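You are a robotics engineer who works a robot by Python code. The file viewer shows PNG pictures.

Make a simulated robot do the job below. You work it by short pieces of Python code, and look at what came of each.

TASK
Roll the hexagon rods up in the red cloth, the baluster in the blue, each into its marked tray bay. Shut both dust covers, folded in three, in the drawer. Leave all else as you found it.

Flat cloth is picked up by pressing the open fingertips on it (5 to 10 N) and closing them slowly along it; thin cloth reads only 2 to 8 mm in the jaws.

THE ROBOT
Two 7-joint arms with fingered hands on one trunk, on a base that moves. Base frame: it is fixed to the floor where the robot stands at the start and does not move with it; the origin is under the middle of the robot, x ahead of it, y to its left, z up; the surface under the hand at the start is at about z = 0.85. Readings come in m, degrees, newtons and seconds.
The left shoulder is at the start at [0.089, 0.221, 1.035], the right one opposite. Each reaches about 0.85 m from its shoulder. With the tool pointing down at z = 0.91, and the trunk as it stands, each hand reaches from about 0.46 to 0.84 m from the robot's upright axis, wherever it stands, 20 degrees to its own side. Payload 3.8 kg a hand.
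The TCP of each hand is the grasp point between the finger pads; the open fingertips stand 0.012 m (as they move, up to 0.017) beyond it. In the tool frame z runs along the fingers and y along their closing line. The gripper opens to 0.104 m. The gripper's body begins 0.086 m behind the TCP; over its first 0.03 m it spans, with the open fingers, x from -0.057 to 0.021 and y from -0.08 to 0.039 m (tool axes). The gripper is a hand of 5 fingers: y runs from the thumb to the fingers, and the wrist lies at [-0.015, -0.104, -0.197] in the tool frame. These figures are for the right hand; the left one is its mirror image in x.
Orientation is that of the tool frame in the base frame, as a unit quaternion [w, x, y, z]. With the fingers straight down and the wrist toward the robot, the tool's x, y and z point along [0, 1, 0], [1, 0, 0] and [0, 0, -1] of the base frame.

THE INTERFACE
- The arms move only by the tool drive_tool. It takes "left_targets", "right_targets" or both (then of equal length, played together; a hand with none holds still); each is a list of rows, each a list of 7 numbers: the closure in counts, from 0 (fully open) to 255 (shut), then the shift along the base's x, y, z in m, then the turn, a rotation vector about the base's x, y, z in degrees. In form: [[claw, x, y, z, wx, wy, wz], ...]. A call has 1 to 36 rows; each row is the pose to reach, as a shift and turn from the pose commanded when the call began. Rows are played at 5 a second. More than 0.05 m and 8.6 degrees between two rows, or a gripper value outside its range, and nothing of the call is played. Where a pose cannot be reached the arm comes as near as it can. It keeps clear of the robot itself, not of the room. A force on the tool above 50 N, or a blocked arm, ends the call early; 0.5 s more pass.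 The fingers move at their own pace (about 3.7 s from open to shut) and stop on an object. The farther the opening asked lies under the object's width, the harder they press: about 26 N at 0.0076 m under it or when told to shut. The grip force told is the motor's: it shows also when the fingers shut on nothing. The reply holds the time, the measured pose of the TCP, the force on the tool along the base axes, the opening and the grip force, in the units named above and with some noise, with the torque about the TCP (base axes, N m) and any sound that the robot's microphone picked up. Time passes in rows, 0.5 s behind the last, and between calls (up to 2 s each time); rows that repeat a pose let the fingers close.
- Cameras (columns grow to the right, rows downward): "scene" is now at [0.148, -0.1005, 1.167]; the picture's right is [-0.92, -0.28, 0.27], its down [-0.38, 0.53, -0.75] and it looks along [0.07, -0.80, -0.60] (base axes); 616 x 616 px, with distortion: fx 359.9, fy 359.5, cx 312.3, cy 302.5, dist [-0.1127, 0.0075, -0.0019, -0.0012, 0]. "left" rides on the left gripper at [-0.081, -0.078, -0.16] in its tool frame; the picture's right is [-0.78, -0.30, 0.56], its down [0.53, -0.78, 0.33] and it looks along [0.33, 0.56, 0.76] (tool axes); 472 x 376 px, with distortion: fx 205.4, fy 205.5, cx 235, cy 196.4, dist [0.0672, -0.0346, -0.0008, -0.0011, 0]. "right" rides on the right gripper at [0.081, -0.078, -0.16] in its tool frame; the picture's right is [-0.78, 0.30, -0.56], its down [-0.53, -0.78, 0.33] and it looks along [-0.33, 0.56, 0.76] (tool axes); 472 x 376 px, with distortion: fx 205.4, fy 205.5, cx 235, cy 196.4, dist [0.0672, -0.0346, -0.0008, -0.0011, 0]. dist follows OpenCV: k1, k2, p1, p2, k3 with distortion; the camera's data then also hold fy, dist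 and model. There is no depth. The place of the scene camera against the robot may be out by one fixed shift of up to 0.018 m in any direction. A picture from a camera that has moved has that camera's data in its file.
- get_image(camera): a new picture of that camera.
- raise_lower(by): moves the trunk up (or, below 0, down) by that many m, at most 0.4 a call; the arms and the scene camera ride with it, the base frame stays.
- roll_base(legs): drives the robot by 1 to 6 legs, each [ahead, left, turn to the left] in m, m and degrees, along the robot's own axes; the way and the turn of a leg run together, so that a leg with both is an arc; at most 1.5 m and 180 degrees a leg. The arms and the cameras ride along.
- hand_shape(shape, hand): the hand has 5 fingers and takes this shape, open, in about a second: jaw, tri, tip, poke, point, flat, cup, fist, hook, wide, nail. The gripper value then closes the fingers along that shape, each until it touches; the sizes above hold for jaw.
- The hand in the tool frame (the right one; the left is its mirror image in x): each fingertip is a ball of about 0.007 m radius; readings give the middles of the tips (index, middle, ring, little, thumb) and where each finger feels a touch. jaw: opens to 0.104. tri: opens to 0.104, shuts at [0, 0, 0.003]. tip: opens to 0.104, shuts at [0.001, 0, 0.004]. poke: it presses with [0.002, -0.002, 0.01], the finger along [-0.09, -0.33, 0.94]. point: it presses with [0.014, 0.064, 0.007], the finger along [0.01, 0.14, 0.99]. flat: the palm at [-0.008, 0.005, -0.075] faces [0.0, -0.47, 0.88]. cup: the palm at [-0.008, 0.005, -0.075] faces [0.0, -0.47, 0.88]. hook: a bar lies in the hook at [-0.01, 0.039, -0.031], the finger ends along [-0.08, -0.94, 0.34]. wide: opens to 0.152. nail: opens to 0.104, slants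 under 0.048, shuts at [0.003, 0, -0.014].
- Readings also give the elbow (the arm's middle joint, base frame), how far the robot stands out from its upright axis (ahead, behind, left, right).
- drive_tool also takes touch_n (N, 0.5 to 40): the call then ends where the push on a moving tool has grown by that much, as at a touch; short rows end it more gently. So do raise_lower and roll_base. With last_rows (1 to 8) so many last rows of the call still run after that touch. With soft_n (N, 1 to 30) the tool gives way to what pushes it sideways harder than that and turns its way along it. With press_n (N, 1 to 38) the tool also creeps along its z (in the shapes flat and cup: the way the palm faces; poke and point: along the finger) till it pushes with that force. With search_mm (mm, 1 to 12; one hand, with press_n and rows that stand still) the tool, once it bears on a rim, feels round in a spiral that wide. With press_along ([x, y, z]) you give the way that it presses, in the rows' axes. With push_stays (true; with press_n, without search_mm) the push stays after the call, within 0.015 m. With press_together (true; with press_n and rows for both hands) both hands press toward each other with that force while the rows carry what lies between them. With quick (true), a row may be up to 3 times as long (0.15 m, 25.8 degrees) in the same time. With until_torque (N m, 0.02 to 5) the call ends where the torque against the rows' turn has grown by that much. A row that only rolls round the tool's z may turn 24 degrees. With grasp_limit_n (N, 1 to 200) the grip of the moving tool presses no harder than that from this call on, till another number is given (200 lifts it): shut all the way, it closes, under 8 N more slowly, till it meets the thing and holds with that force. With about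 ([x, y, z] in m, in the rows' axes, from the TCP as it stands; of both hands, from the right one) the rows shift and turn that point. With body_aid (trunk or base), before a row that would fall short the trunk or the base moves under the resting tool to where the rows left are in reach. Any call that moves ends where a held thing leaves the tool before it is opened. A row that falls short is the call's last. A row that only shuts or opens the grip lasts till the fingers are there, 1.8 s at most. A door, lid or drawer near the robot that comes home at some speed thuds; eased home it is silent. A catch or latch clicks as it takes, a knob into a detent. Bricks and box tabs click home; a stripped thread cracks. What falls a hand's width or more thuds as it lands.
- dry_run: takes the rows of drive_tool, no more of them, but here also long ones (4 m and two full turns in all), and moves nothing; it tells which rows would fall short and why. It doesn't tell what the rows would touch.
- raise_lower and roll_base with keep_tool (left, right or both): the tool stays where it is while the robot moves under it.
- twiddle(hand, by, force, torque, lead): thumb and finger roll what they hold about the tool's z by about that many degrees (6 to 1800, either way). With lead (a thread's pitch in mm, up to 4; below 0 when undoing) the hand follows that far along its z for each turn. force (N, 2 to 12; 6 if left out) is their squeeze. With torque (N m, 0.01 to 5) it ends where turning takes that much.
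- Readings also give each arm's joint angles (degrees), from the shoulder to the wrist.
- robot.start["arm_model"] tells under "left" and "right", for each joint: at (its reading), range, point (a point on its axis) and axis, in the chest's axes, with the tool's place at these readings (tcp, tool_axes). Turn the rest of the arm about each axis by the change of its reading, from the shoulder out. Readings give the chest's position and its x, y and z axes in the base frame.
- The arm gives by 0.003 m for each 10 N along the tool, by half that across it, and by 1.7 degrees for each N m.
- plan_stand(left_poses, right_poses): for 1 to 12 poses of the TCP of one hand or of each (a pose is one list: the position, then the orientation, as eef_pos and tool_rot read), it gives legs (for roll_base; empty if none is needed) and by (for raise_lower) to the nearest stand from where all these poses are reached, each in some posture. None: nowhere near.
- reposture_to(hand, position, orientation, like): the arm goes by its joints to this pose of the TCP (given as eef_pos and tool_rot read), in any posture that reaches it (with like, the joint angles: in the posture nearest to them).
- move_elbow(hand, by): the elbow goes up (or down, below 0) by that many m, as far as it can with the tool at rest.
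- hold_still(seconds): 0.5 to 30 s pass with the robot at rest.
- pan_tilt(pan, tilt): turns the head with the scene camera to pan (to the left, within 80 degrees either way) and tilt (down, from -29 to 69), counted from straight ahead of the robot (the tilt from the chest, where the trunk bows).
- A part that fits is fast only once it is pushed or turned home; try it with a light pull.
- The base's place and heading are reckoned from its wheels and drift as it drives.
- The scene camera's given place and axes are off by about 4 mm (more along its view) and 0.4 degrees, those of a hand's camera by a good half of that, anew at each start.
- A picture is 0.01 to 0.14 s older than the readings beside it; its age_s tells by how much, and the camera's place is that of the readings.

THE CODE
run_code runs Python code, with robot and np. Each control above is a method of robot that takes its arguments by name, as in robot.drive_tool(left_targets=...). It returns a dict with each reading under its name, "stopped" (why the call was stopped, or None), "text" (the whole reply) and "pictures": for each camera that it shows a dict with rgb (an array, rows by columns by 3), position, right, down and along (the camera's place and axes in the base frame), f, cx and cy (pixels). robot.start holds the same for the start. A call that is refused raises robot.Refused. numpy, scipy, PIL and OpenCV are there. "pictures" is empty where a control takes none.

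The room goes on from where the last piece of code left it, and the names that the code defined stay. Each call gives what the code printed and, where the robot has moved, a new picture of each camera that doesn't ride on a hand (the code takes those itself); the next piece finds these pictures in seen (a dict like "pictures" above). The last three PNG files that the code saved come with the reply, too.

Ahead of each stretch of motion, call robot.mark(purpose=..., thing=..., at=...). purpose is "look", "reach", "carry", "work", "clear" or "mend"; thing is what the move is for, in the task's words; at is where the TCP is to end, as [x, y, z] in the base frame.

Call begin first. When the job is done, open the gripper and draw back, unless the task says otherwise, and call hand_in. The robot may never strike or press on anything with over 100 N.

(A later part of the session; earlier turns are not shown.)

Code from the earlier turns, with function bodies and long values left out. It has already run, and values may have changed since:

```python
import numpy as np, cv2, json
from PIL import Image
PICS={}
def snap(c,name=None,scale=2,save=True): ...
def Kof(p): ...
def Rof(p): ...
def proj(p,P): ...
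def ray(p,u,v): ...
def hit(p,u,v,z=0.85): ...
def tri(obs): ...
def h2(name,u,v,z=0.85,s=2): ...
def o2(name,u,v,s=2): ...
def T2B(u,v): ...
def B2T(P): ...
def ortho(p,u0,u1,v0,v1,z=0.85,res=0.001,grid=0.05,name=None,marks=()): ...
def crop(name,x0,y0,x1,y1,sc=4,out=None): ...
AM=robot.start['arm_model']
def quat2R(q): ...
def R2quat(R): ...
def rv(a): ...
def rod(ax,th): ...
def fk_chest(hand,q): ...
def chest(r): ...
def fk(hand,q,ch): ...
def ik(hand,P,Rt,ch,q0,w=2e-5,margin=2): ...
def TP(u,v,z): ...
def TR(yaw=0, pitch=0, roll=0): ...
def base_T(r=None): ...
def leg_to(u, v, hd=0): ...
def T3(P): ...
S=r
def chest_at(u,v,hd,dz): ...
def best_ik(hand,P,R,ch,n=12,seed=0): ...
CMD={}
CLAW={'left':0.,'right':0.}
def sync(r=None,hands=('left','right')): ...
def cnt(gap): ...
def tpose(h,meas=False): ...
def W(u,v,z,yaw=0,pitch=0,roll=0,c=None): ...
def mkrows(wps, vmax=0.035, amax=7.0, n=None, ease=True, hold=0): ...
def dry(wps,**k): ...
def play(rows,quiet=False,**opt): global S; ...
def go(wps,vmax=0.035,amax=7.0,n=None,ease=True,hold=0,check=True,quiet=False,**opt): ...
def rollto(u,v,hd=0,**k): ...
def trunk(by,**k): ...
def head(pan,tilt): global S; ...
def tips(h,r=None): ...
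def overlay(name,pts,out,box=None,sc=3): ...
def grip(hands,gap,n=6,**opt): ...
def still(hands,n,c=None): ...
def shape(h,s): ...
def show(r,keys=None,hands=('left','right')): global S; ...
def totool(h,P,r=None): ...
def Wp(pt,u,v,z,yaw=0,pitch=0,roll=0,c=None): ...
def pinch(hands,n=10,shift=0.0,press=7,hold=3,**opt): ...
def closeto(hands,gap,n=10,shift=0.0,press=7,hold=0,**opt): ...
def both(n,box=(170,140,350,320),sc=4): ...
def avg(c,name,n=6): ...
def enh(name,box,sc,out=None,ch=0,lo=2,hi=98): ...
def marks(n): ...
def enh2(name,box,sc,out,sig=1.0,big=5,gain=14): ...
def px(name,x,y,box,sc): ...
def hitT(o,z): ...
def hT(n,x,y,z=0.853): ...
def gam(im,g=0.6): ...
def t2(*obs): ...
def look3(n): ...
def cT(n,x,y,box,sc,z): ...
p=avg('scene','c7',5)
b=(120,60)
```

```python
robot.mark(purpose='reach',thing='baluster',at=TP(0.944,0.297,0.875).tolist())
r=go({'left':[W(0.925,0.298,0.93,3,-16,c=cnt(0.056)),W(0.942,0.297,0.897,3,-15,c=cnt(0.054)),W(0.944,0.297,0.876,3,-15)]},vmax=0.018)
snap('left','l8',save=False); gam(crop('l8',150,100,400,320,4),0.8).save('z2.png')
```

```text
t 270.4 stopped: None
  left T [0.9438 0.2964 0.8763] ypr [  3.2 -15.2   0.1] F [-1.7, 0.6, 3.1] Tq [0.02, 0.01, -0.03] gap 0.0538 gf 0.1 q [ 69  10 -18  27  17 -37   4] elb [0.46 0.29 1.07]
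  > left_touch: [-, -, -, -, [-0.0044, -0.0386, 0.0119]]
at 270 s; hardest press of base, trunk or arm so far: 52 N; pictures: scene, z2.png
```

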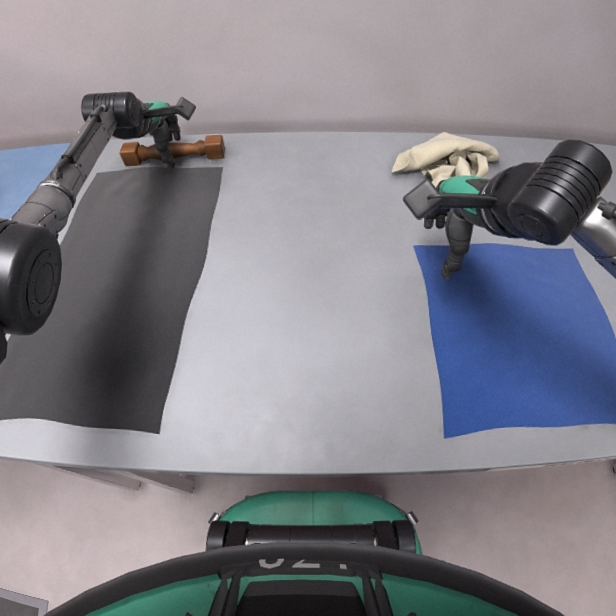

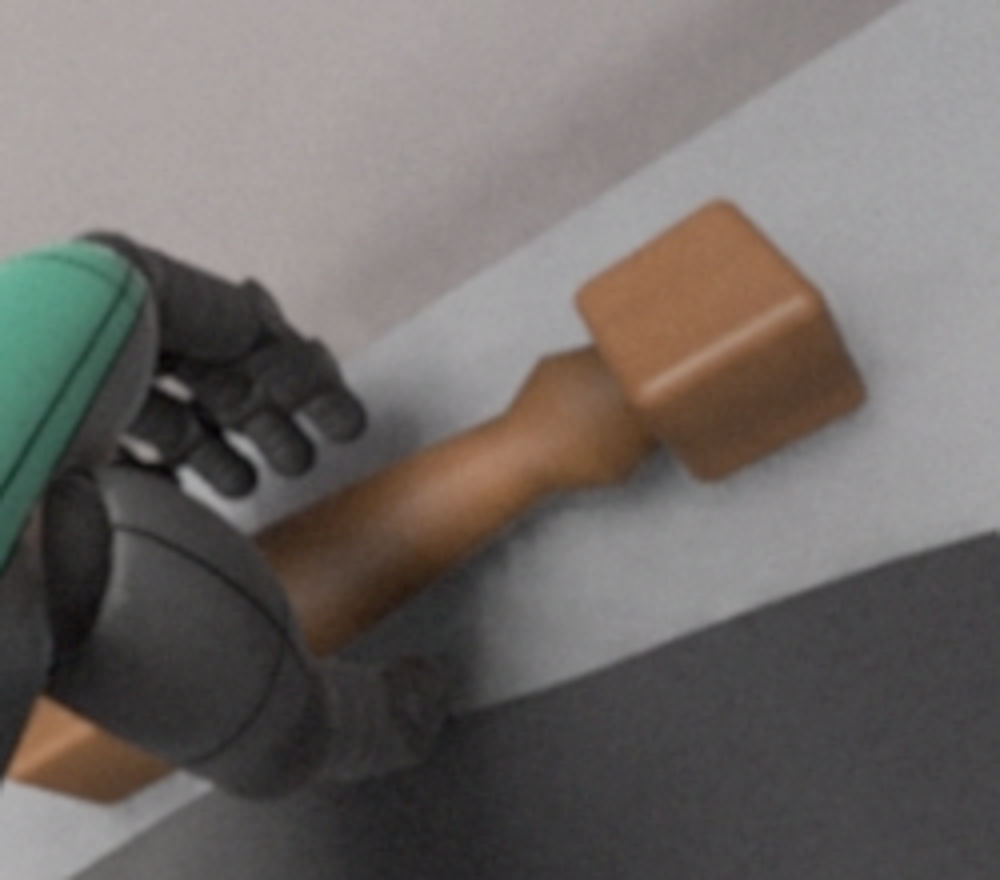

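```python
rows=np.array([[255,0,0,-0.0005*min(i,3),0,0,0] for i in range(8)],float)
r=play({'left':rows},grasp_limit_n=15)
print(r['left_fingertips'])
snap('left','l9',save=False); gam(crop('l9',150,100,400,320,4),0.8).save('z2.png')
```

```text
t 273.5 stopped: None
  left T [0.944  0.2964 0.8734] ypr [  3.2 -15.1   0.2] F [-1.7, 0.1, 0.6] Tq [0.01, -0.16, 0.01] gap 0.0199 gf 15.0 q [ 69  10 -18  27  17 -36   4] elb [0.46 0.29 1.07]
  > left_mean force: [-1.6, 0.13, 0.72]
  > left_touch: [[-0.0051, 0.0107, 0.0031], [0.0122, 0.0115, 0.0036], [0.0261, 0.0131, -0.0004], -, [0.0006, -0.0191, 0.0021]]
[[-0.0062, 0.0144, 0.0032], [0.0113, 0.0163, 0.0036], [0.0285, 0.0173, -0.001], [0.0432, 0.0109, -0.012], [-0.0002, -0.0234, 0.0023]]
at 274 s; hardest press of base, trunk or arm so far: 52 N; pictures: scene, z2.png
```

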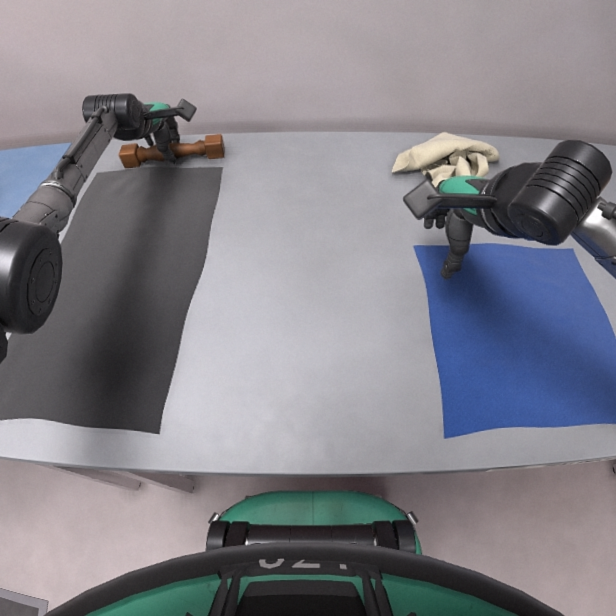

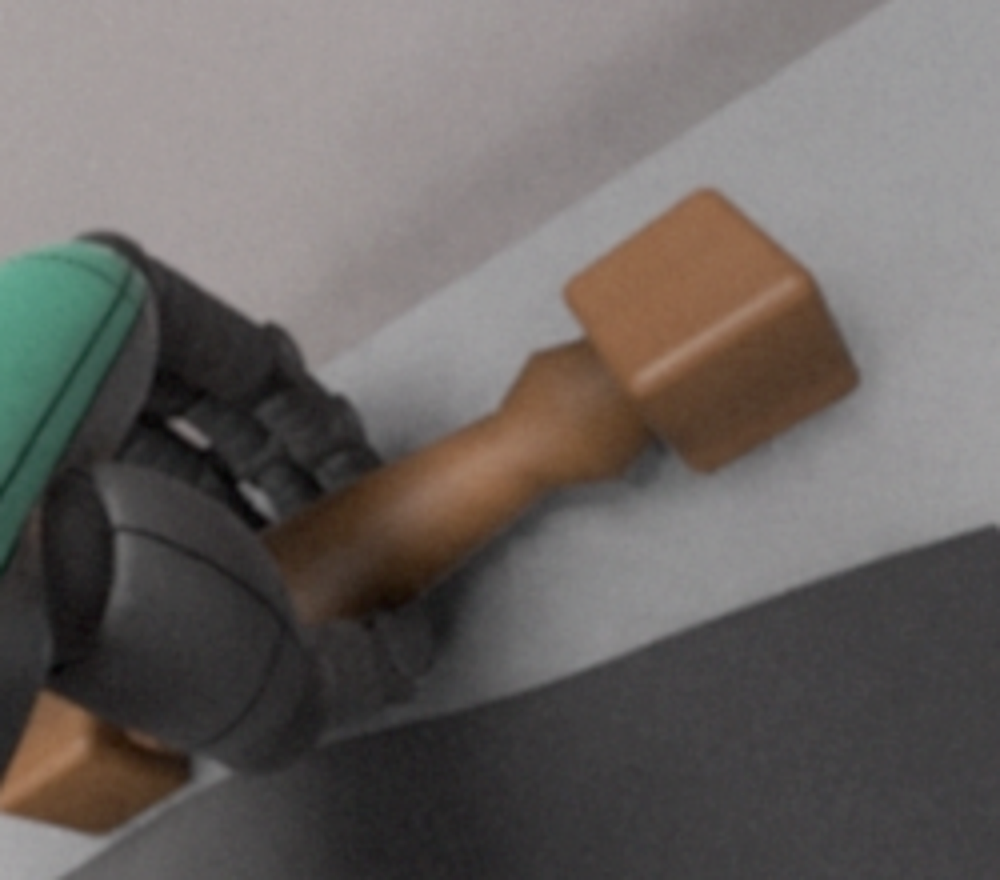

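```python
robot.mark(purpose='carry',thing='baluster',at=TP(0.51,-0.28,0.875).tolist())
r=trunk(0.075)
snap('left','l10',save=False); gam(crop('l10',150,100,400,320,4),0.8).save('z2.png')
print(r['left_fingertips'])
```

```text
t 274.5 stopped: None
  left T [0.9442 0.2959 0.8901] ypr [  3.2 -15.    0.1] F [-1.0, -0.2, 0.3] Tq [0.06, 0.03, 0.0] gap 0.0199 gf 14.6 q [ 74   8 -19  15  20 -31   1] elb [0.47 0.28 1.12]
  right T [ 0.6234 -0.1569  0.9421] ypr [ 1.5 -4.5 -0.3] F [0.0, 0.9, 0.6] Tq [-0.1, 0.06, -0.07] gap 0.0711 gf 0.1 q [ 32  50 -34 128  29 -83  48] elb [ 0.3  -0.41  1.03]
  > left_touch: [[-0.0047, 0.0115, 0.0041], [0.012, 0.0115, 0.0046], [0.026, 0.0127, 0.0003], -, [-0.0007, -0.0179, 0.0022]]
  > left hand out of reach, approached as far as the arm can: row 1
[0.1505, -0.0093, 1.2036] [-0.275, 0.182]
[[-0.0062, 0.0144, 0.0032], [0.0113, 0.0163, 0.0036], [0.0286, 0.0174, 0.0017], [0.0432, 0.0109, -0.012], [-0.0002, -0.0234, 0.0023]]
at 274 s; hardest press of base, trunk or arm so far: 52 N; pictures: scene, z2.png
```

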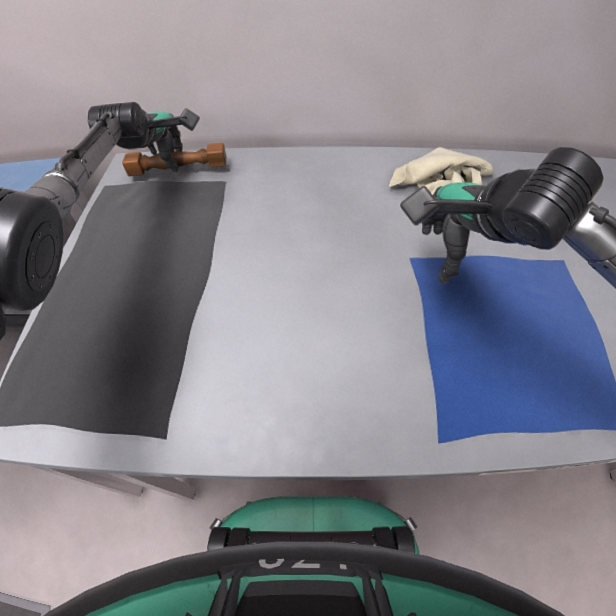

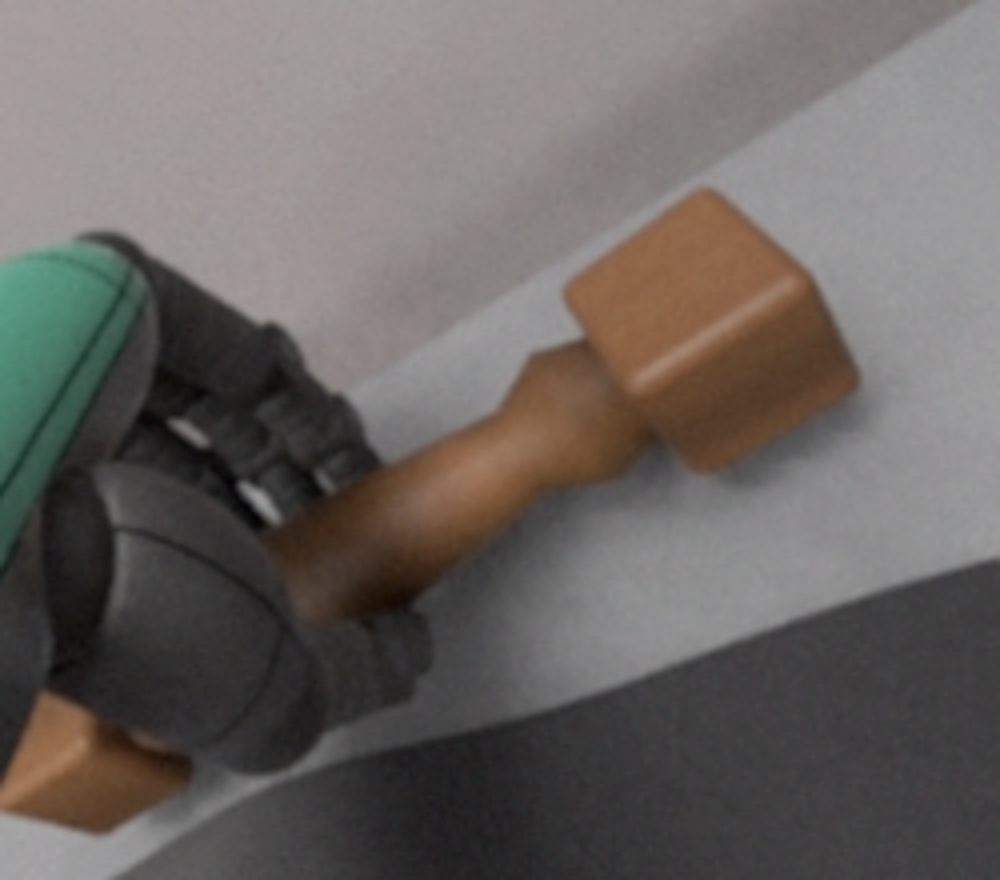

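```python
r=go({'left':[W(0.90,0.285,0.915,2,-15),W(0.74,0.17,0.93,-2,-15)],'right':[W(0.62,-0.18,0.945,1,-4),W(0.60,-0.25,0.95,0,-3,c=cnt(0.056))]},vmax=0.035)
r=trunk(0.056)
r=rollto(0.055,-0.30,0)
p=avg('scene','c11',5); Image.fromarray(p['rgb']).resize((1232,1232),Image.LANCZOS).save('c11.png')
```

```text
t 276.7 stopped: None
  left T [0.7392 0.1704 0.9314] ypr [ -1.8 -15.4   0.2] F [-0.9, 0.3, -0.9] Tq [-0.02, -0.05, -0.02] gap 0.0199 gf 15.4 q [ 28  19 -22 108   6 -73  26] elb [0.32 0.33 0.95]
  right T [ 0.6006 -0.2498  0.9512] ypr [ 0.2 -3.4  0.1] F [-0.2, 0.4, -0.3] Tq [-0.05, -0.04, -0.03] gap 0.0563 gf 0.0 q [ 15  73 -17 132  44 -68  48] elb [ 0.23 -0.47  1.11]
  > left_touch: [[-0.0053, 0.0097, 0.0032], [0.012, 0.0123, 0.0039], [0.0263, 0.014, -0.0001], -, [0.0012, -0.0188, 0.0019]]
t 278.0 stopped: None
  left T [0.7398 0.171  0.9858] ypr [ -1.9 -15.1   0.1] F [-1.1, 0.1, -1.2] Tq [0.01, -0.09, 0.02] gap 0.0204 gf 14.5 q [ 25  13 -18 104   3 -72  20] elb [0.31 0.3  1.  ]
  right T [ 0.5998 -0.2496  1.0067] ypr [ 0.2 -3.3  0. ] F [-0.4, 0.6, 0.2] Tq [-0.09, -0.05, -0.04] gap 0.0566 gf 0.1 q [ 13  65 -15 129  42 -72  43] elb [ 0.23 -0.46  1.14]
  > left_touch: [[-0.0051, 0.0104, 0.0022], [0.0111, 0.0127, 0.0025], [0.0269, 0.0138, -0.0006], -, [0.0016, -0.0186, 0.0019]]
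[0.1371, -0.0061, 1.2596] [-0.331, 0.126]
t 281.2 stopped: None
  left T [ 0.6387 -0.1514  0.987 ] ypr [ -1.8 -15.3   0.1] F [-1.1, 0.1, -1.0] Tq [0.01, -0.07, 0.0] gap 0.0193 gf 15.0 q [ 25  13 -18 104   3 -72  20] elb [ 0.21 -0.02  1.  ]
  right T [ 0.5002 -0.5722  1.0071] ypr [ 0.3 -3.3 -0. ] F [0.1, 0.9, 0.4] Tq [-0.11, 0.04, -0.07] gap 0.0566 gf 0.0 q [ 13  65 -15 129  42 -72  43] elb [ 0.13 -0.78  1.14]
  > left_touch: [[-0.0055, 0.0102, 0.0028], [0.0118, 0.012, 0.0033], [0.026, 0.0127, -0.0001], -, [0.0011, -0.0196, 0.0022]]
base [ 0.0536 -0.3016  0.1   ]
at 281 s; hardest press of base, trunk or arm so far: 52 N; pictures: scene, c11.png
```

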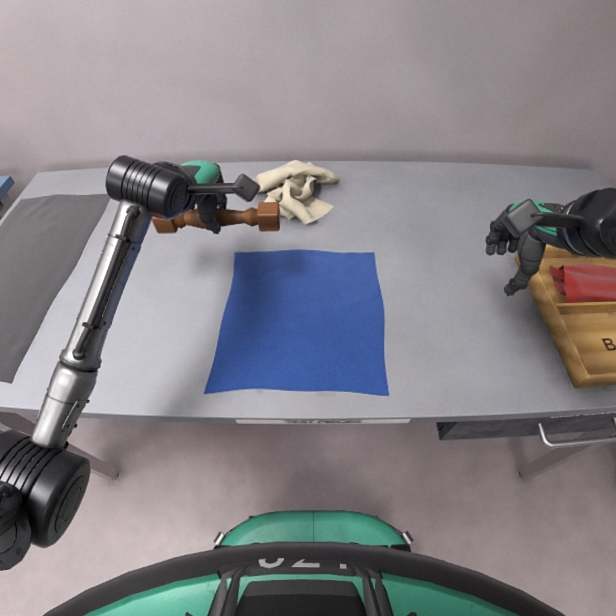

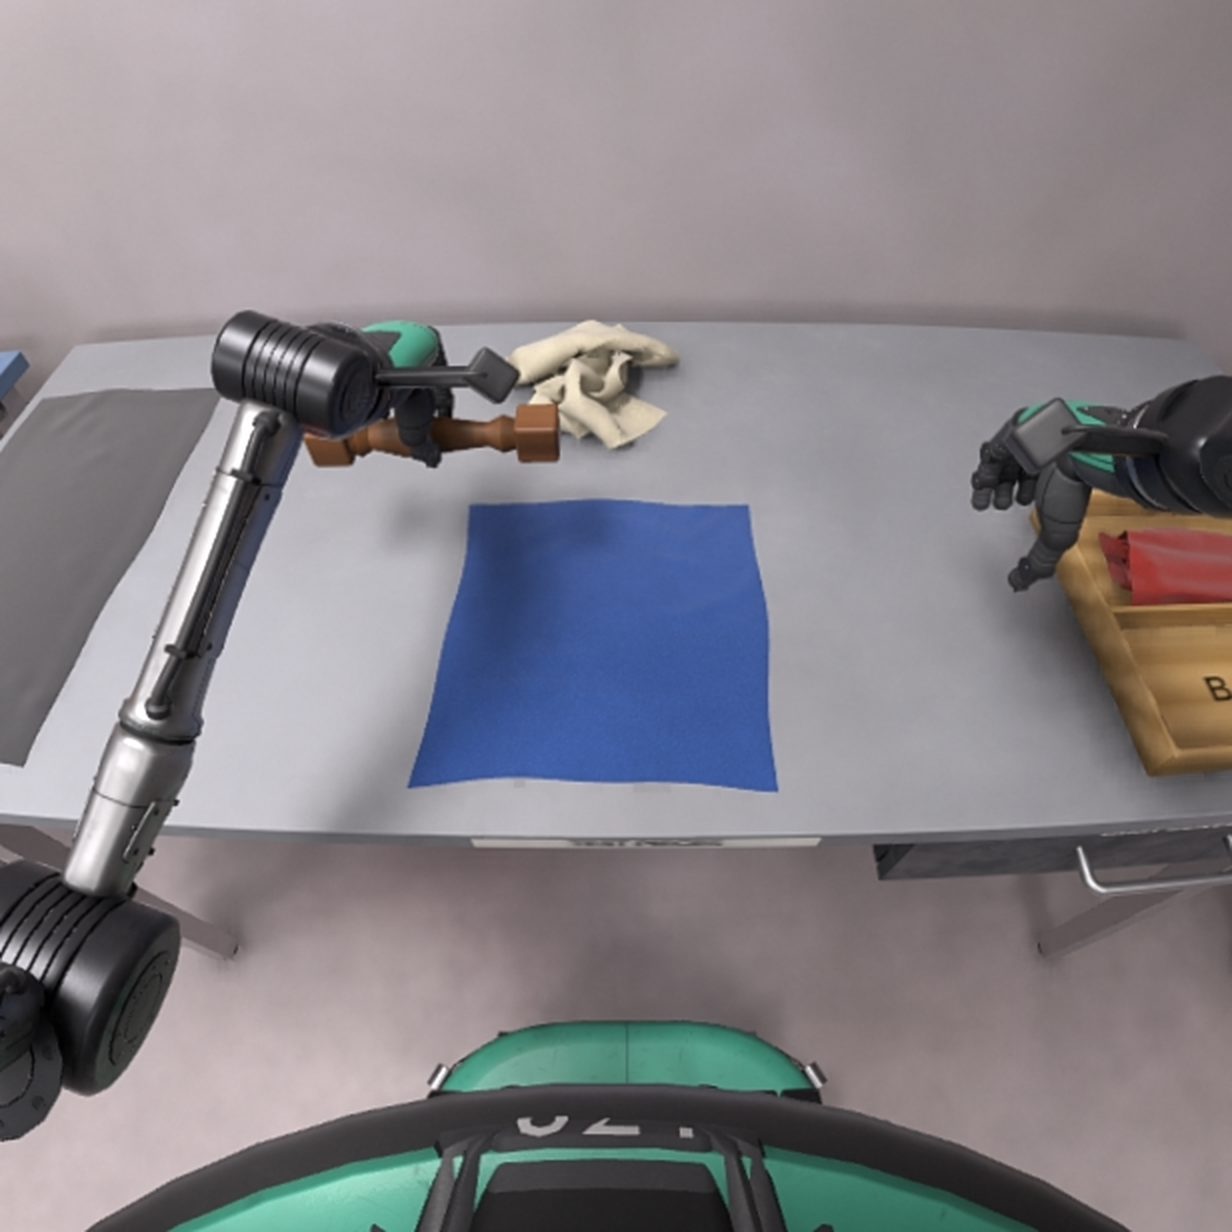

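```python
ortho(PICS['c11'],0.33,0.75,-0.50,-0.06,z=0.854,res=0.0005,name='o1')
gam(crop('c11',520,230,616,330,9),0.7).save('z1.png')
avg('left','l11',4); gam(crop('l11',150,100,400,320,4),0.8).save('z2.png')
print([hT('c11',x,y,0.854) for x,y in [(408,788),(520,778),(640,783),(778,792),(470,505),(600,499),(749,505),(447,630),(769,630)]])
```

```text
[array([ 0.3794, -0.1327,  0.854 ]), array([ 0.3887, -0.2186,  0.854 ]), array([ 0.3848, -0.3109,  0.854 ]), array([ 0.3763, -0.4161,  0.854 ]), array([ 0.6863, -0.1415,  0.854 ]), array([ 0.6941, -0.2742,  0.854 ]), array([ 0.6856, -0.4262,  0.854 ]), array([ 0.5292, -0.1417,  0.854 ]), array([ 0.5287, -0.4271,  0.854 ])]
at 281 s; hardest press of base, trunk or arm so far: 52 N; pictures: o1.png, z1.png, z2.png
```

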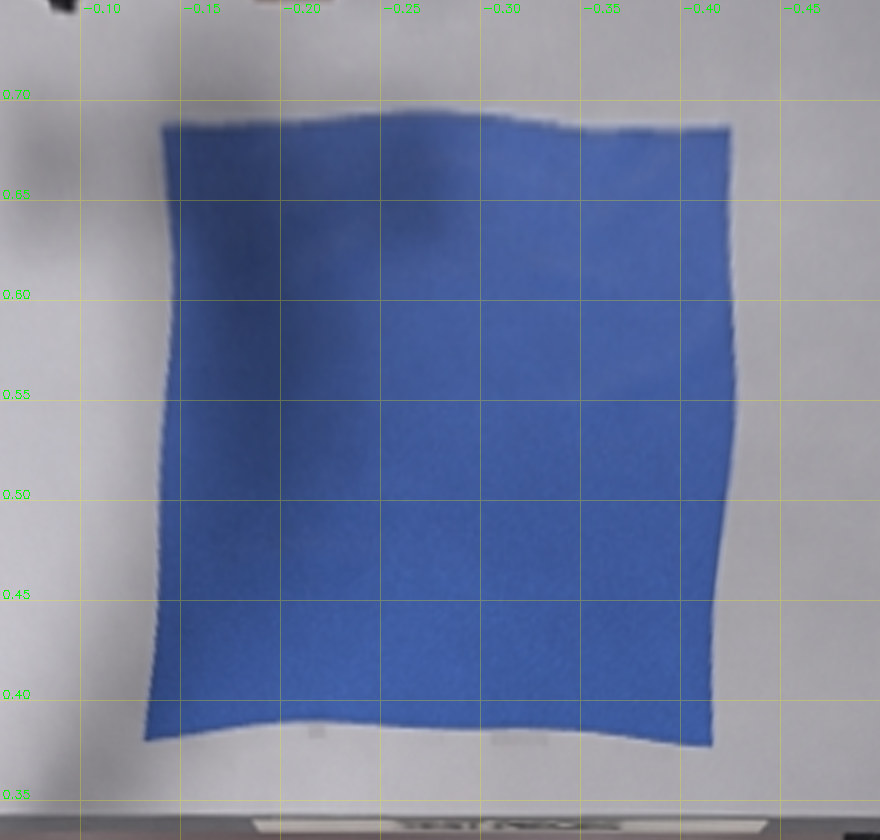

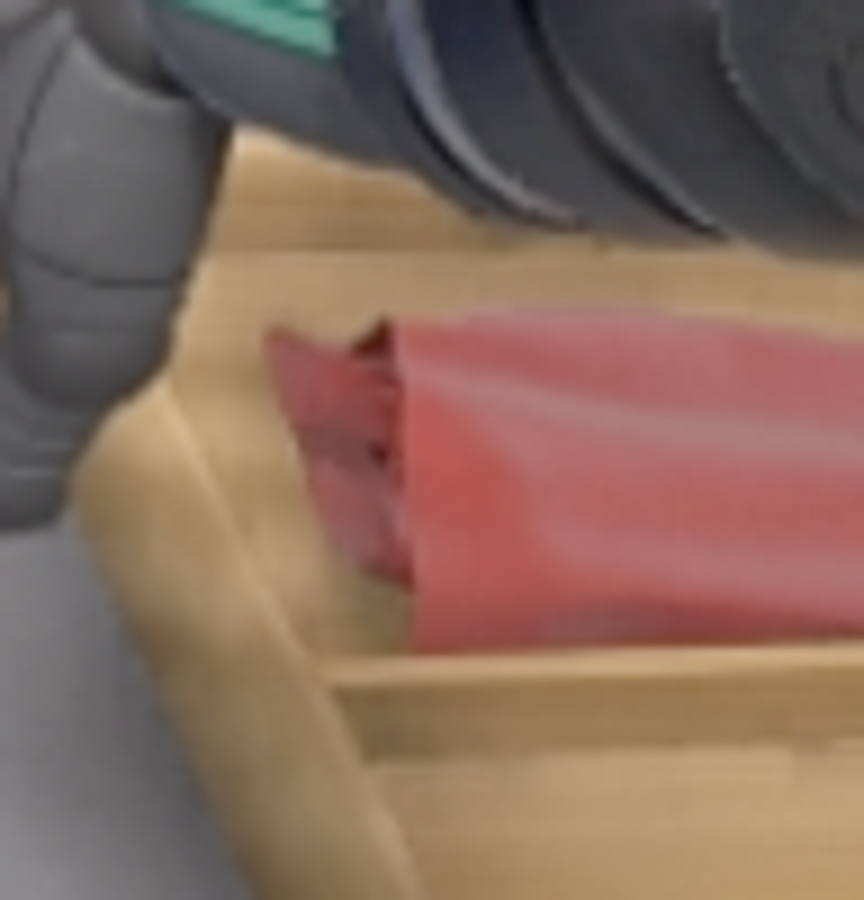

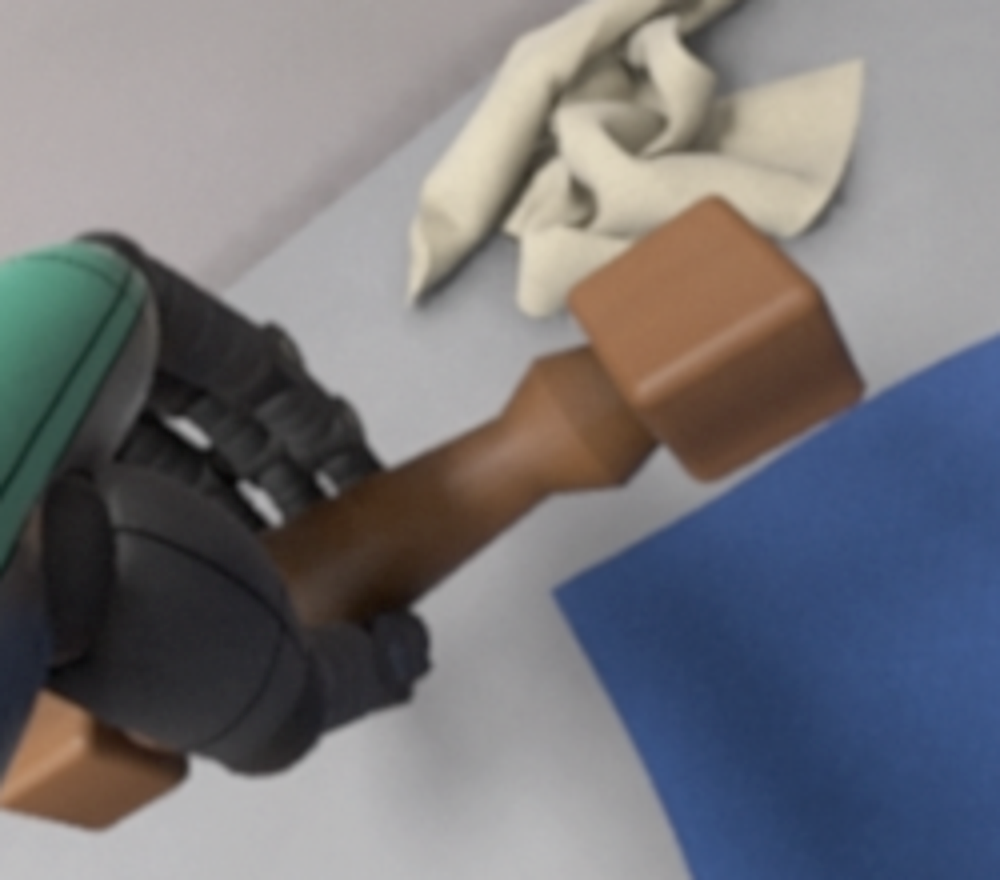

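```python
gam(crop('c11',145,190,295,245,8),0.8).save('z1.png')
print([hT('c11',x,y,0.9665) for x,y in [(316,466),(353,465),(520,462),(559,461)]])
print(tpose('left',True))
print(np.array(AM['left']['range']))
ch=chest(S)
for h,s,v in (('left',-1,-0.19),('right',1,-0.385)):
    q=S[h+'_joint angles']
    for (u,z,ro) in [(0.395,0.865,0),(0.47,0.96,0),(0.55,0.90,0),(0.55,0.90,-30*s),(0.55,0.90,30*s),(0.66,0.87,0)]:
        q,e=ik(h,TP(u,v,z),TR(90*s,0,ro),ch,q); print(h,u,z,ro,round(e,4),q.round(0))
```

```text
[array([ 0.6208, -0.0355,  0.9665]), array([ 0.6212, -0.0682,  0.9665]), array([ 0.6224, -0.2114,  0.9665]), array([ 0.6234, -0.2443,  0.9665])]
(array([ 0.6387, -0.1514,  0.987 ]), array([ -1.8054, -15.3146,   0.0782]))
[[ -66.  170.]
 [ -23.  147.]
 [-147.  147.]
 [   2.  144.]
 [-164.  164.]
 [-115.  115.]
 [-172.  172.]]
left 0.395 0.865 0 0.0 [  6.  28. -18. 114.  61. -87. -59.]
left 0.47 0.96 0 0.0 [ 26.  24. -18. 106.  66. -99. -53.]
left 0.55 0.9 0 0.0 [ 36.  18. -23.  79.  63. -91. -67.]
left 0.55 0.9 30 0.0 [ 16.  24. -19. 104.  53. -68. -77.]
left 0.55 0.9 -30 0.0001 [  62.    4.  -19.   24.   59. -105.  -72.]
left 0.66 0.87 0 0.0051 [ 69.   1. -20.  11.  57. -77. -96.]
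right 0.395 0.865 0 0.0 [ 19.  42. -38. 114.  70. -71. -49.]
right 0.47 0.96 0 0.0 [ 36.  36. -36. 105.  77. -84. -46.]
right 0.55 0.9 0 0.0 [ 43.  26. -40.  79.  75. -81. -61.]
right 0.55 0.9 -30 0.0 [ 26.  36. -37. 104.  58. -57. -65.]
right 0.55 0.9 30 0.0001 [  64.    3.  -33.   22.   72. -101.  -70.]
right 0.66 0.87 0 0.0058 [ 70.   0. -33.  11.  69. -75. -94.]
at 281 s; hardest press of base, trunk or arm so far: 52 N; pictures: z1.png
```

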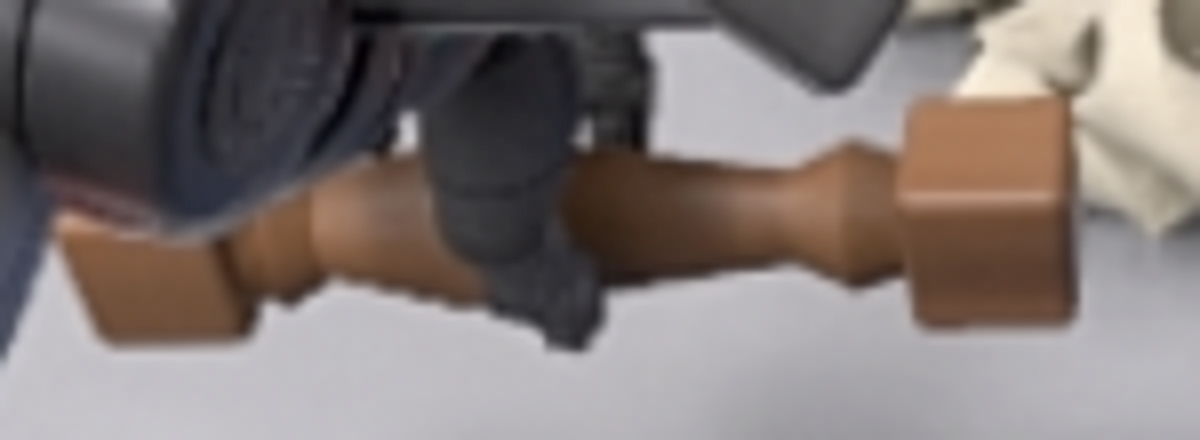

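```python
robot.mark(purpose='carry',thing='baluster',at=TP(0.513,-0.2925,0.876).tolist())
r=go({'left':[W(0.54,-0.27,0.93,-2.5,-15),W(0.513,-0.2925,0.895,-2.5,-15),W(0.513,-0.2925,0.881,-2.5,-15)],'right':[W(0.45,-0.54,0.98,55,0),W(0.42,-0.52,0.96,85,0),W(0.415,-0.515,0.955,90,0)]},vmax=0.025)
r=go({'left':[W(0.513,-0.2925,0.872,-2.5,-15)]},n=4,ease=False,touch_n=1.5)
p=avg('scene','c12',3); ortho(p,0.33,0.75,-0.50,-0.06,z=0.856,res=0.0005,name='o1')
```

```text
t 285.1 stopped: None
  left T [ 0.513  -0.2917  0.8811] ypr [ -2.6 -15.   -0. ] F [-1.1, 0.1, -0.7] Tq [0.02, -0.06, 0.02] gap 0.0193 gf 15.0 q [ 11  12 -44 110 -21 -70  47] elb [ 0.14 -0.04  0.98]
  right T [ 0.4157 -0.5141  0.955 ] ypr [90.3 -0.1  0. ] F [0.3, 0.7, 0.0] Tq [-0.09, 0.05, 0.02] gap 0.0566 gf 0.0 q [ 19  62 -23 115  95 -77 -59] elb [ 0.14 -0.77  1.13]
  > left_touch: [[-0.0045, 0.0106, 0.0022], [0.0123, 0.0128, 0.0034], [0.0265, 0.0131, -0.0001], -, [0.0012, -0.0182, 0.0025]]
t 286.3 stopped: None
  left T [ 0.5131 -0.292   0.8728] ypr [ -2.5 -15.   -0. ] F [-1.1, 0.5, 0.6] Tq [-0.01, -0.07, 0.0] gap 0.0193 gf 15.0 q [ 11  12 -44 109 -22 -68  47] elb [ 0.14 -0.03  0.98]
  > left_touch: [[-0.0062, 0.0105, 0.0035], [0.0124, 0.012, 0.0029], [0.0267, 0.013, -0.0002], [0.0411, 0.0059, -0.0088], [0.0005, -0.0199, 0.0017]]
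at 286 s; hardest press of base, trunk or arm so far: 52 N; pictures: scene, o1.png
```

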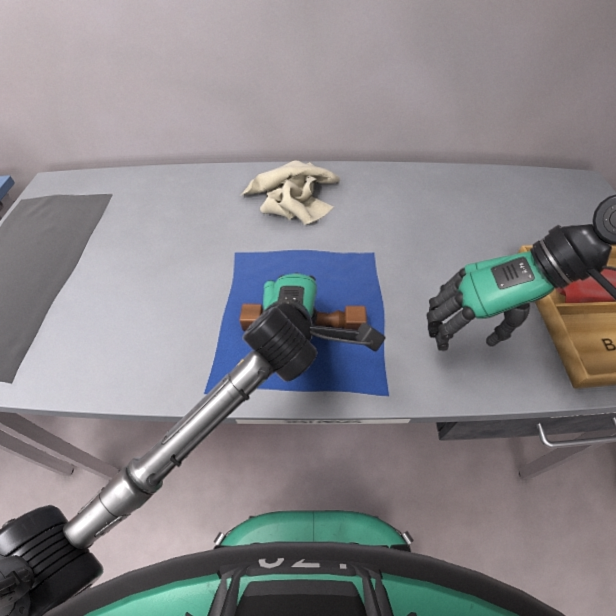

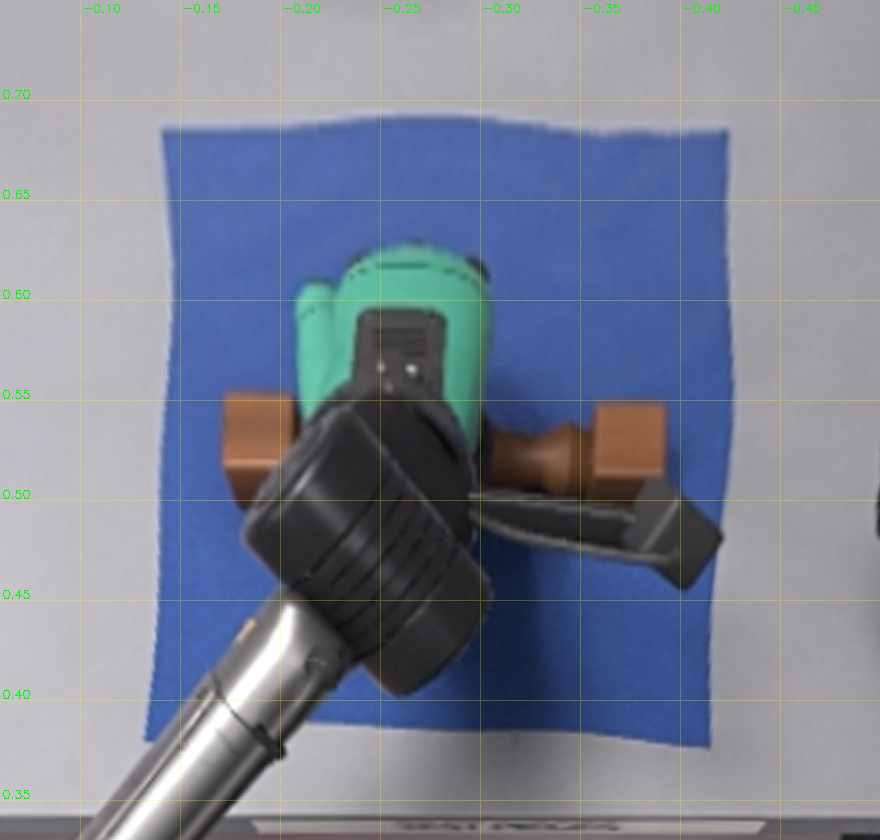

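```python
robot.mark(purpose='clear',thing='baluster',at=TP(0.513,-0.2925,0.92).tolist())
r=play({'left':np.array([[cnt(0.052),0,0,min(0.001*(i+1),0.005),0,0,0] for i in range(5)],float)},quiet=True)
robot.mark(purpose='reach',thing='blue cloth',at=TP(0.398,-0.28,0.865).tolist())
wl=[W(0.511,-0.2925,0.915,-5,-13),W(0.46,-0.22,0.935,-50,-3,c=cnt(0.055)),W(0.398,-0.187,0.895,-84,-1)]
wr=[W(0.412,-0.50,0.95,90,0),W(0.405,-0.44,0.93,87,0,c=cnt(0.055)),W(0.400,-0.377,0.895,84,-1)]
r=go({'left':wl,'right':wr},vmax=0.025)
marks('13')
```

```text
t 291.6 stopped: None
  left T [ 0.3981 -0.186   0.8946] ypr [-84.   -0.9   0.3] F [-0.7, -0.1, -0.1] Tq [0.02, -0.09, 0.03] gap 0.054 gf 0.1 q [ 16  49 -33 119  74 -69 -44] elb [0.15 0.13 1.07]
  right T [ 0.4003 -0.3757  0.8957] ypr [84.2 -1.1  0.2] F [0.0, 0.3, 0.0] Tq [-0.03, 0.02, 0.0] gap 0.0566 gf 0.0 q [ 21  45 -39 118  70 -69 -39] elb [ 0.17 -0.71  1.06]
at 292 s; hardest press of base, trunk or arm so far: 52 N; pictures: scene, m13.png
```

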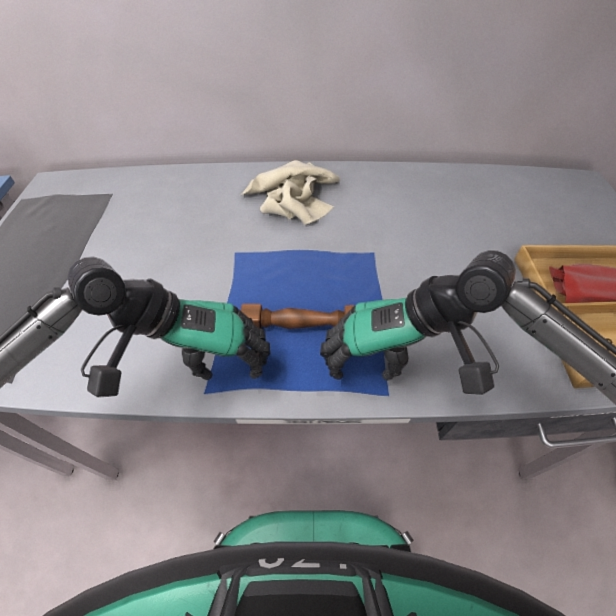

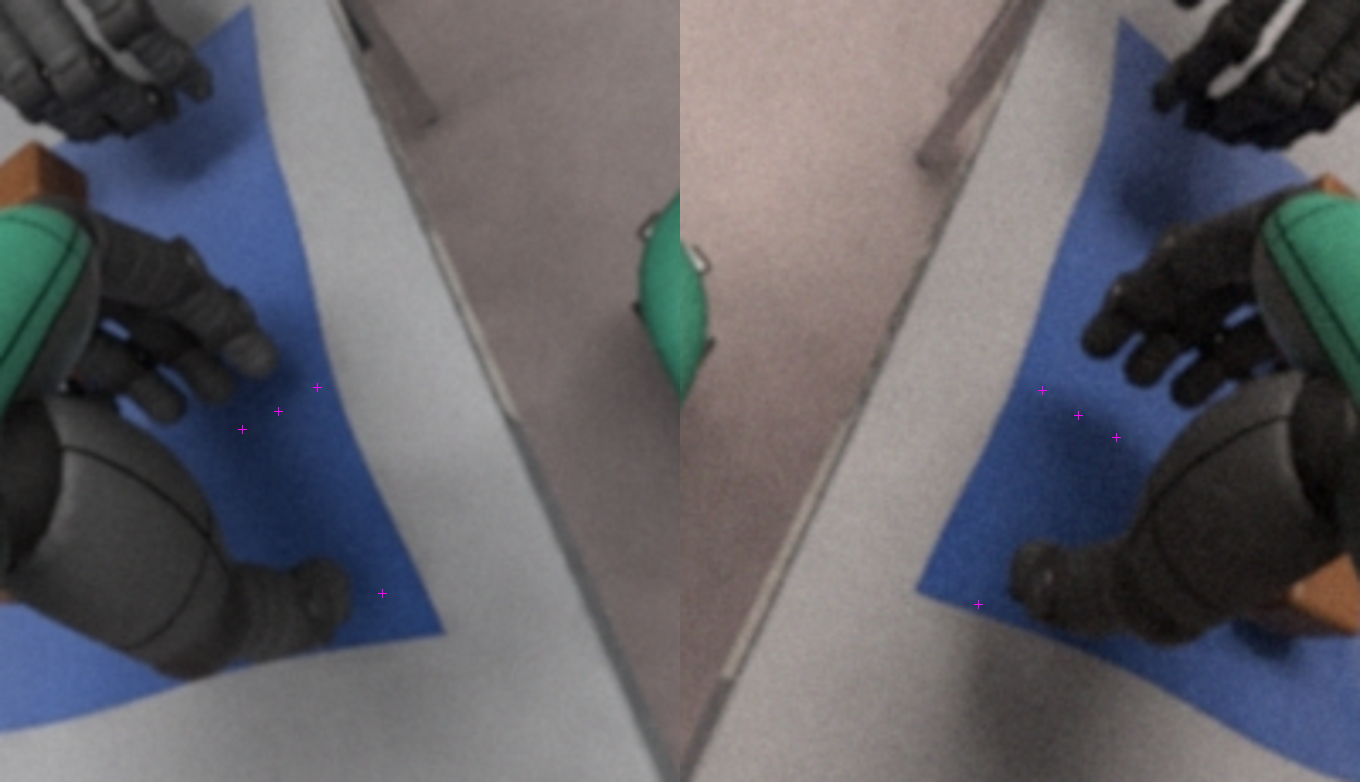

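```python
print('L',[cT('l13',x,y,(160,100),3.4,0.854) for x,y in [(444,632),(335,385),(330,650)]], [T3(t) for t in tips('left')[[0,4]]])
print('R',[cT('r13',x-680,y,(112,100),3.4,0.854) for x,y in [(917,591),(1018,382),(1030,635)]], [T3(t) for t in tips('right')[[0,4]]])
p=avg('scene','c13',3)
overlay('c13',np.vstack([tips('left'),tips('right')]),'z1',(170,280,430,410),5)
```

```text
L [array([ 0.3805, -0.1379,  0.854 ]), array([ 0.3898, -0.2188,  0.854 ]), array([ 0.4156, -0.1421,  0.854 ])] [array([ 0.3959, -0.2207,  0.8918]), array([ 0.3944, -0.1518,  0.8907])]
R [array([ 0.3794, -0.4126,  0.854 ]), array([ 0.3893, -0.3407,  0.854 ]), array([ 0.417, -0.414,  0.854])] [array([ 0.3983, -0.3398,  0.8925]), array([ 0.3976, -0.411 ,  0.8923])]
at 292 s; hardest press of base, trunk or arm so far: 52 N; pictures: z1.png
```

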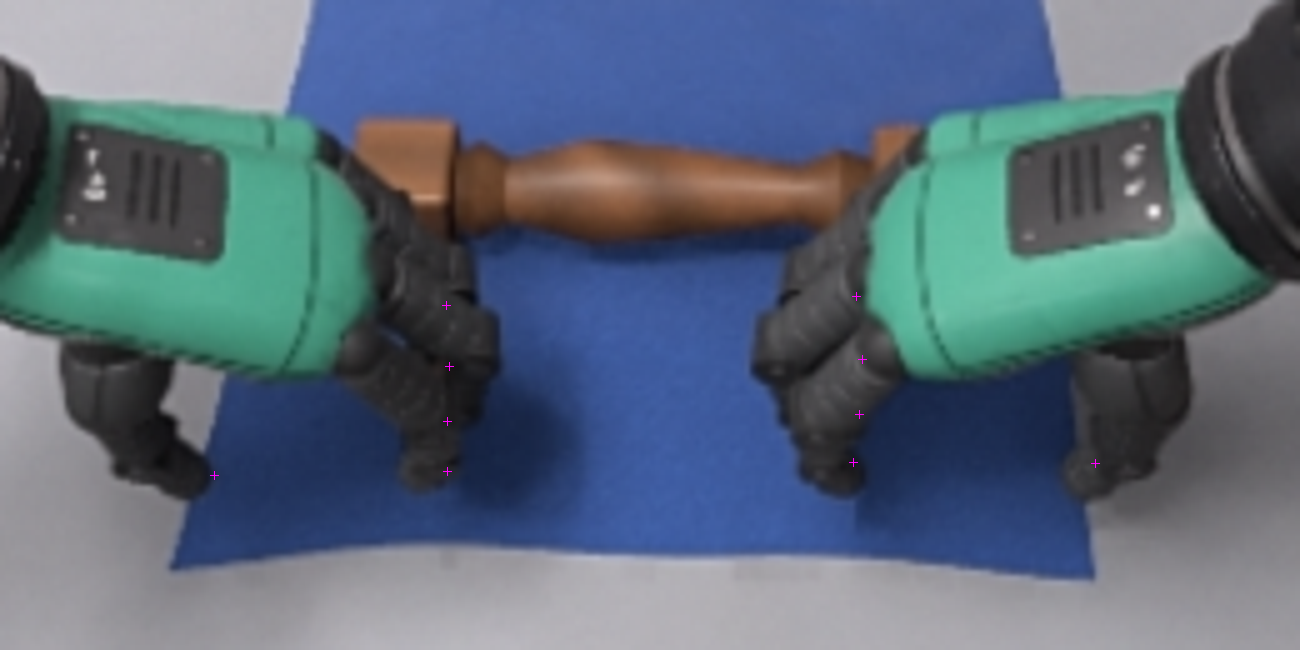

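```python
def pinch(hands,anchor='fingers',n=12,gap=0.014,dp=-2.0,press=7,**opt):
    rows={}; c=cnt(gap)
    for h in hands:
        R=CMD[h][1]; y=R[:,1].copy(); y[2]=0; y/=np.linalg.norm(y)
        g0=S[h+'_finger_gap']; a=anchor[h] if isinstance(anchor,dict) else anchor
        k={'fingers':1,'thumb':-1,'none':0}.get(a,a)
        sh=k*(g0-gap)/2
        ax=np.cross([0,0,1],y)
        f=np.arange(1,n+1)/n
        rows[h]=np.column_stack([CLAW[h]+(c-CLAW[h])*f,np.outer(f,y*sh),np.outer(f,ax*dp)])
    return play(rows,press_n=press,grasp_limit_n=200,**opt)
r=go({'left':[W(0.400,-0.183,0.868,-84,-1)],'right':[W(0.399,-0.370,0.868,84,-1)]},vmax=0.01,quiet=True)
r=play(still(['left','right'],4),press_n=7)
r=pinch(['left','right'],'fingers',n=12)
both('14',(150,100,360,330),4)
```

```text
t 294.0 stopped: None
  left T [ 0.4002 -0.1826  0.8641] ypr [-84.   -0.8   0.4] F [-1.3, 0.4, 6.1] Tq [0.14, -0.09, 0.05] gap 0.0543 gf 0.0 q [ 15  48 -35 115  72 -66 -47] elb [0.14 0.13 1.06]
  right T [ 0.3987 -0.3686  0.8638] ypr [84.2 -0.8  0. ] F [0.0, 0.3, 7.0] Tq [-0.33, 0.12, 0.0] gap 0.0563 gf 0.2 q [ 20  43 -42 114  67 -66 -41] elb [ 0.16 -0.7   1.05]
  > left_mean force: [-0.65, 0.17, 4.17]
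  > right_mean force: [0.11, 0.4, 4.1]
  > right_touch: [-, -, -, -, [0.0041, -0.0414, 0.0124]]
t 296.9 stopped: None
  left T [ 0.4014 -0.2021  0.8626] ypr [-83.7  -3.    0.3] F [0.4, 0.6, 8.4] Tq [-0.07, 0.04, 0.02] gap 0.0146 gf 9.3 q [ 15  45 -36 114  72 -65 -47] elb [0.15 0.12 1.05]
  right T [ 0.4007 -0.3476  0.861 ] ypr [84.1 -3.2 -0.2] F [-1.2, -0.5, 8.3] Tq [0.02, 0.08, 0.04] gap 0.0115 gf 5.2 q [ 20  40 -43 113  66 -64 -42] elb [ 0.17 -0.69  1.04]
  > right_touch: [[0.0055, 0.0057, 0.0049], -, -, -, -]
at 298 s; hardest press of base, trunk or arm so far: 52 N; pictures: scene, h14.png
```

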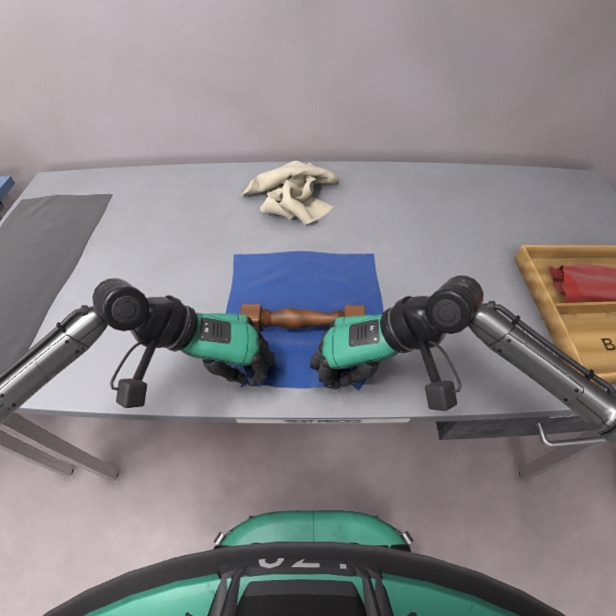

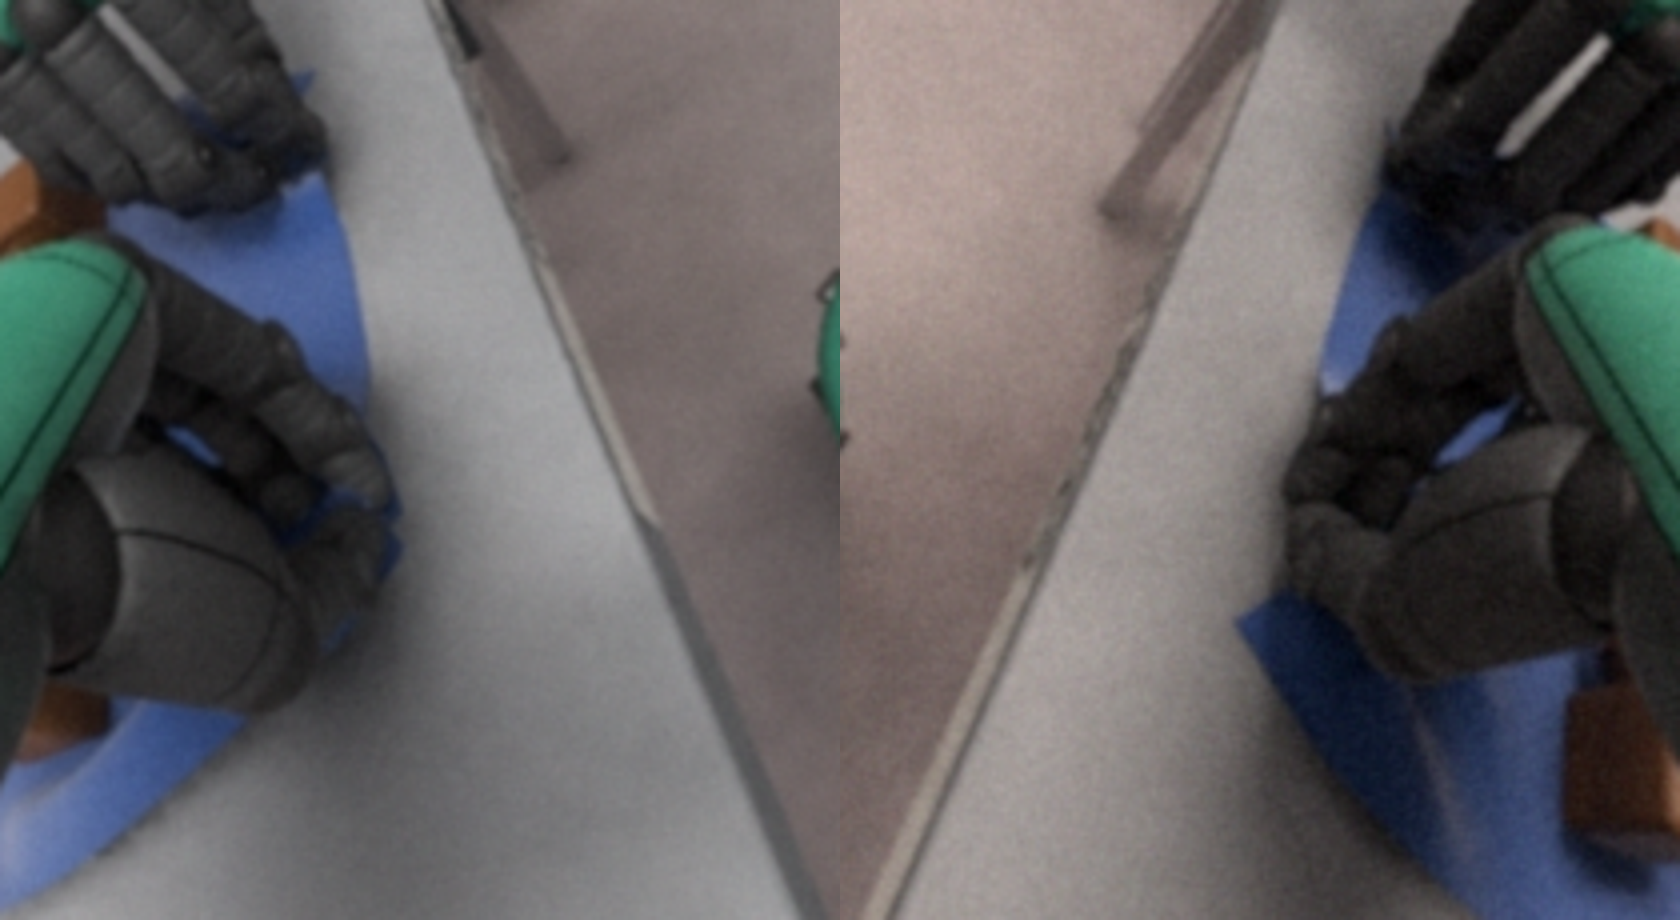

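```python
avg('left','l14',6); avg('right','r14',6); avg('scene','c14',5)
a=gam(crop('l14',205,190,285,290,9),0.5); b=gam(crop('r14',187,190,267,290,9),0.5)
Image.fromarray(np.hstack([a,b])).save('z2.png'); gam(crop('c14',200,290,410,410,6),0.6).save('z1.png')
print(S['left_fingertips'],S['right_fingertips'])
```

```text
[[-0.0063, 0.0134, 0.0026], [0.0115, 0.0118, 0.0016], [0.0269, 0.0111, 0.0003], [0.0427, 0.0138, -0.0112], [-0.0011, 0.0007, -0.0027]] [[0.0062, 0.0082, 0.0017], [-0.0114, 0.0108, 0.0018], [-0.0282, 0.0096, 0.0006], [-0.0424, 0.0119, -0.0122], [0.0, 0.0003, -0.0013]]
at 298 s; hardest press of base, trunk or arm so far: 52 N; pictures: z2.png, z1.png
```

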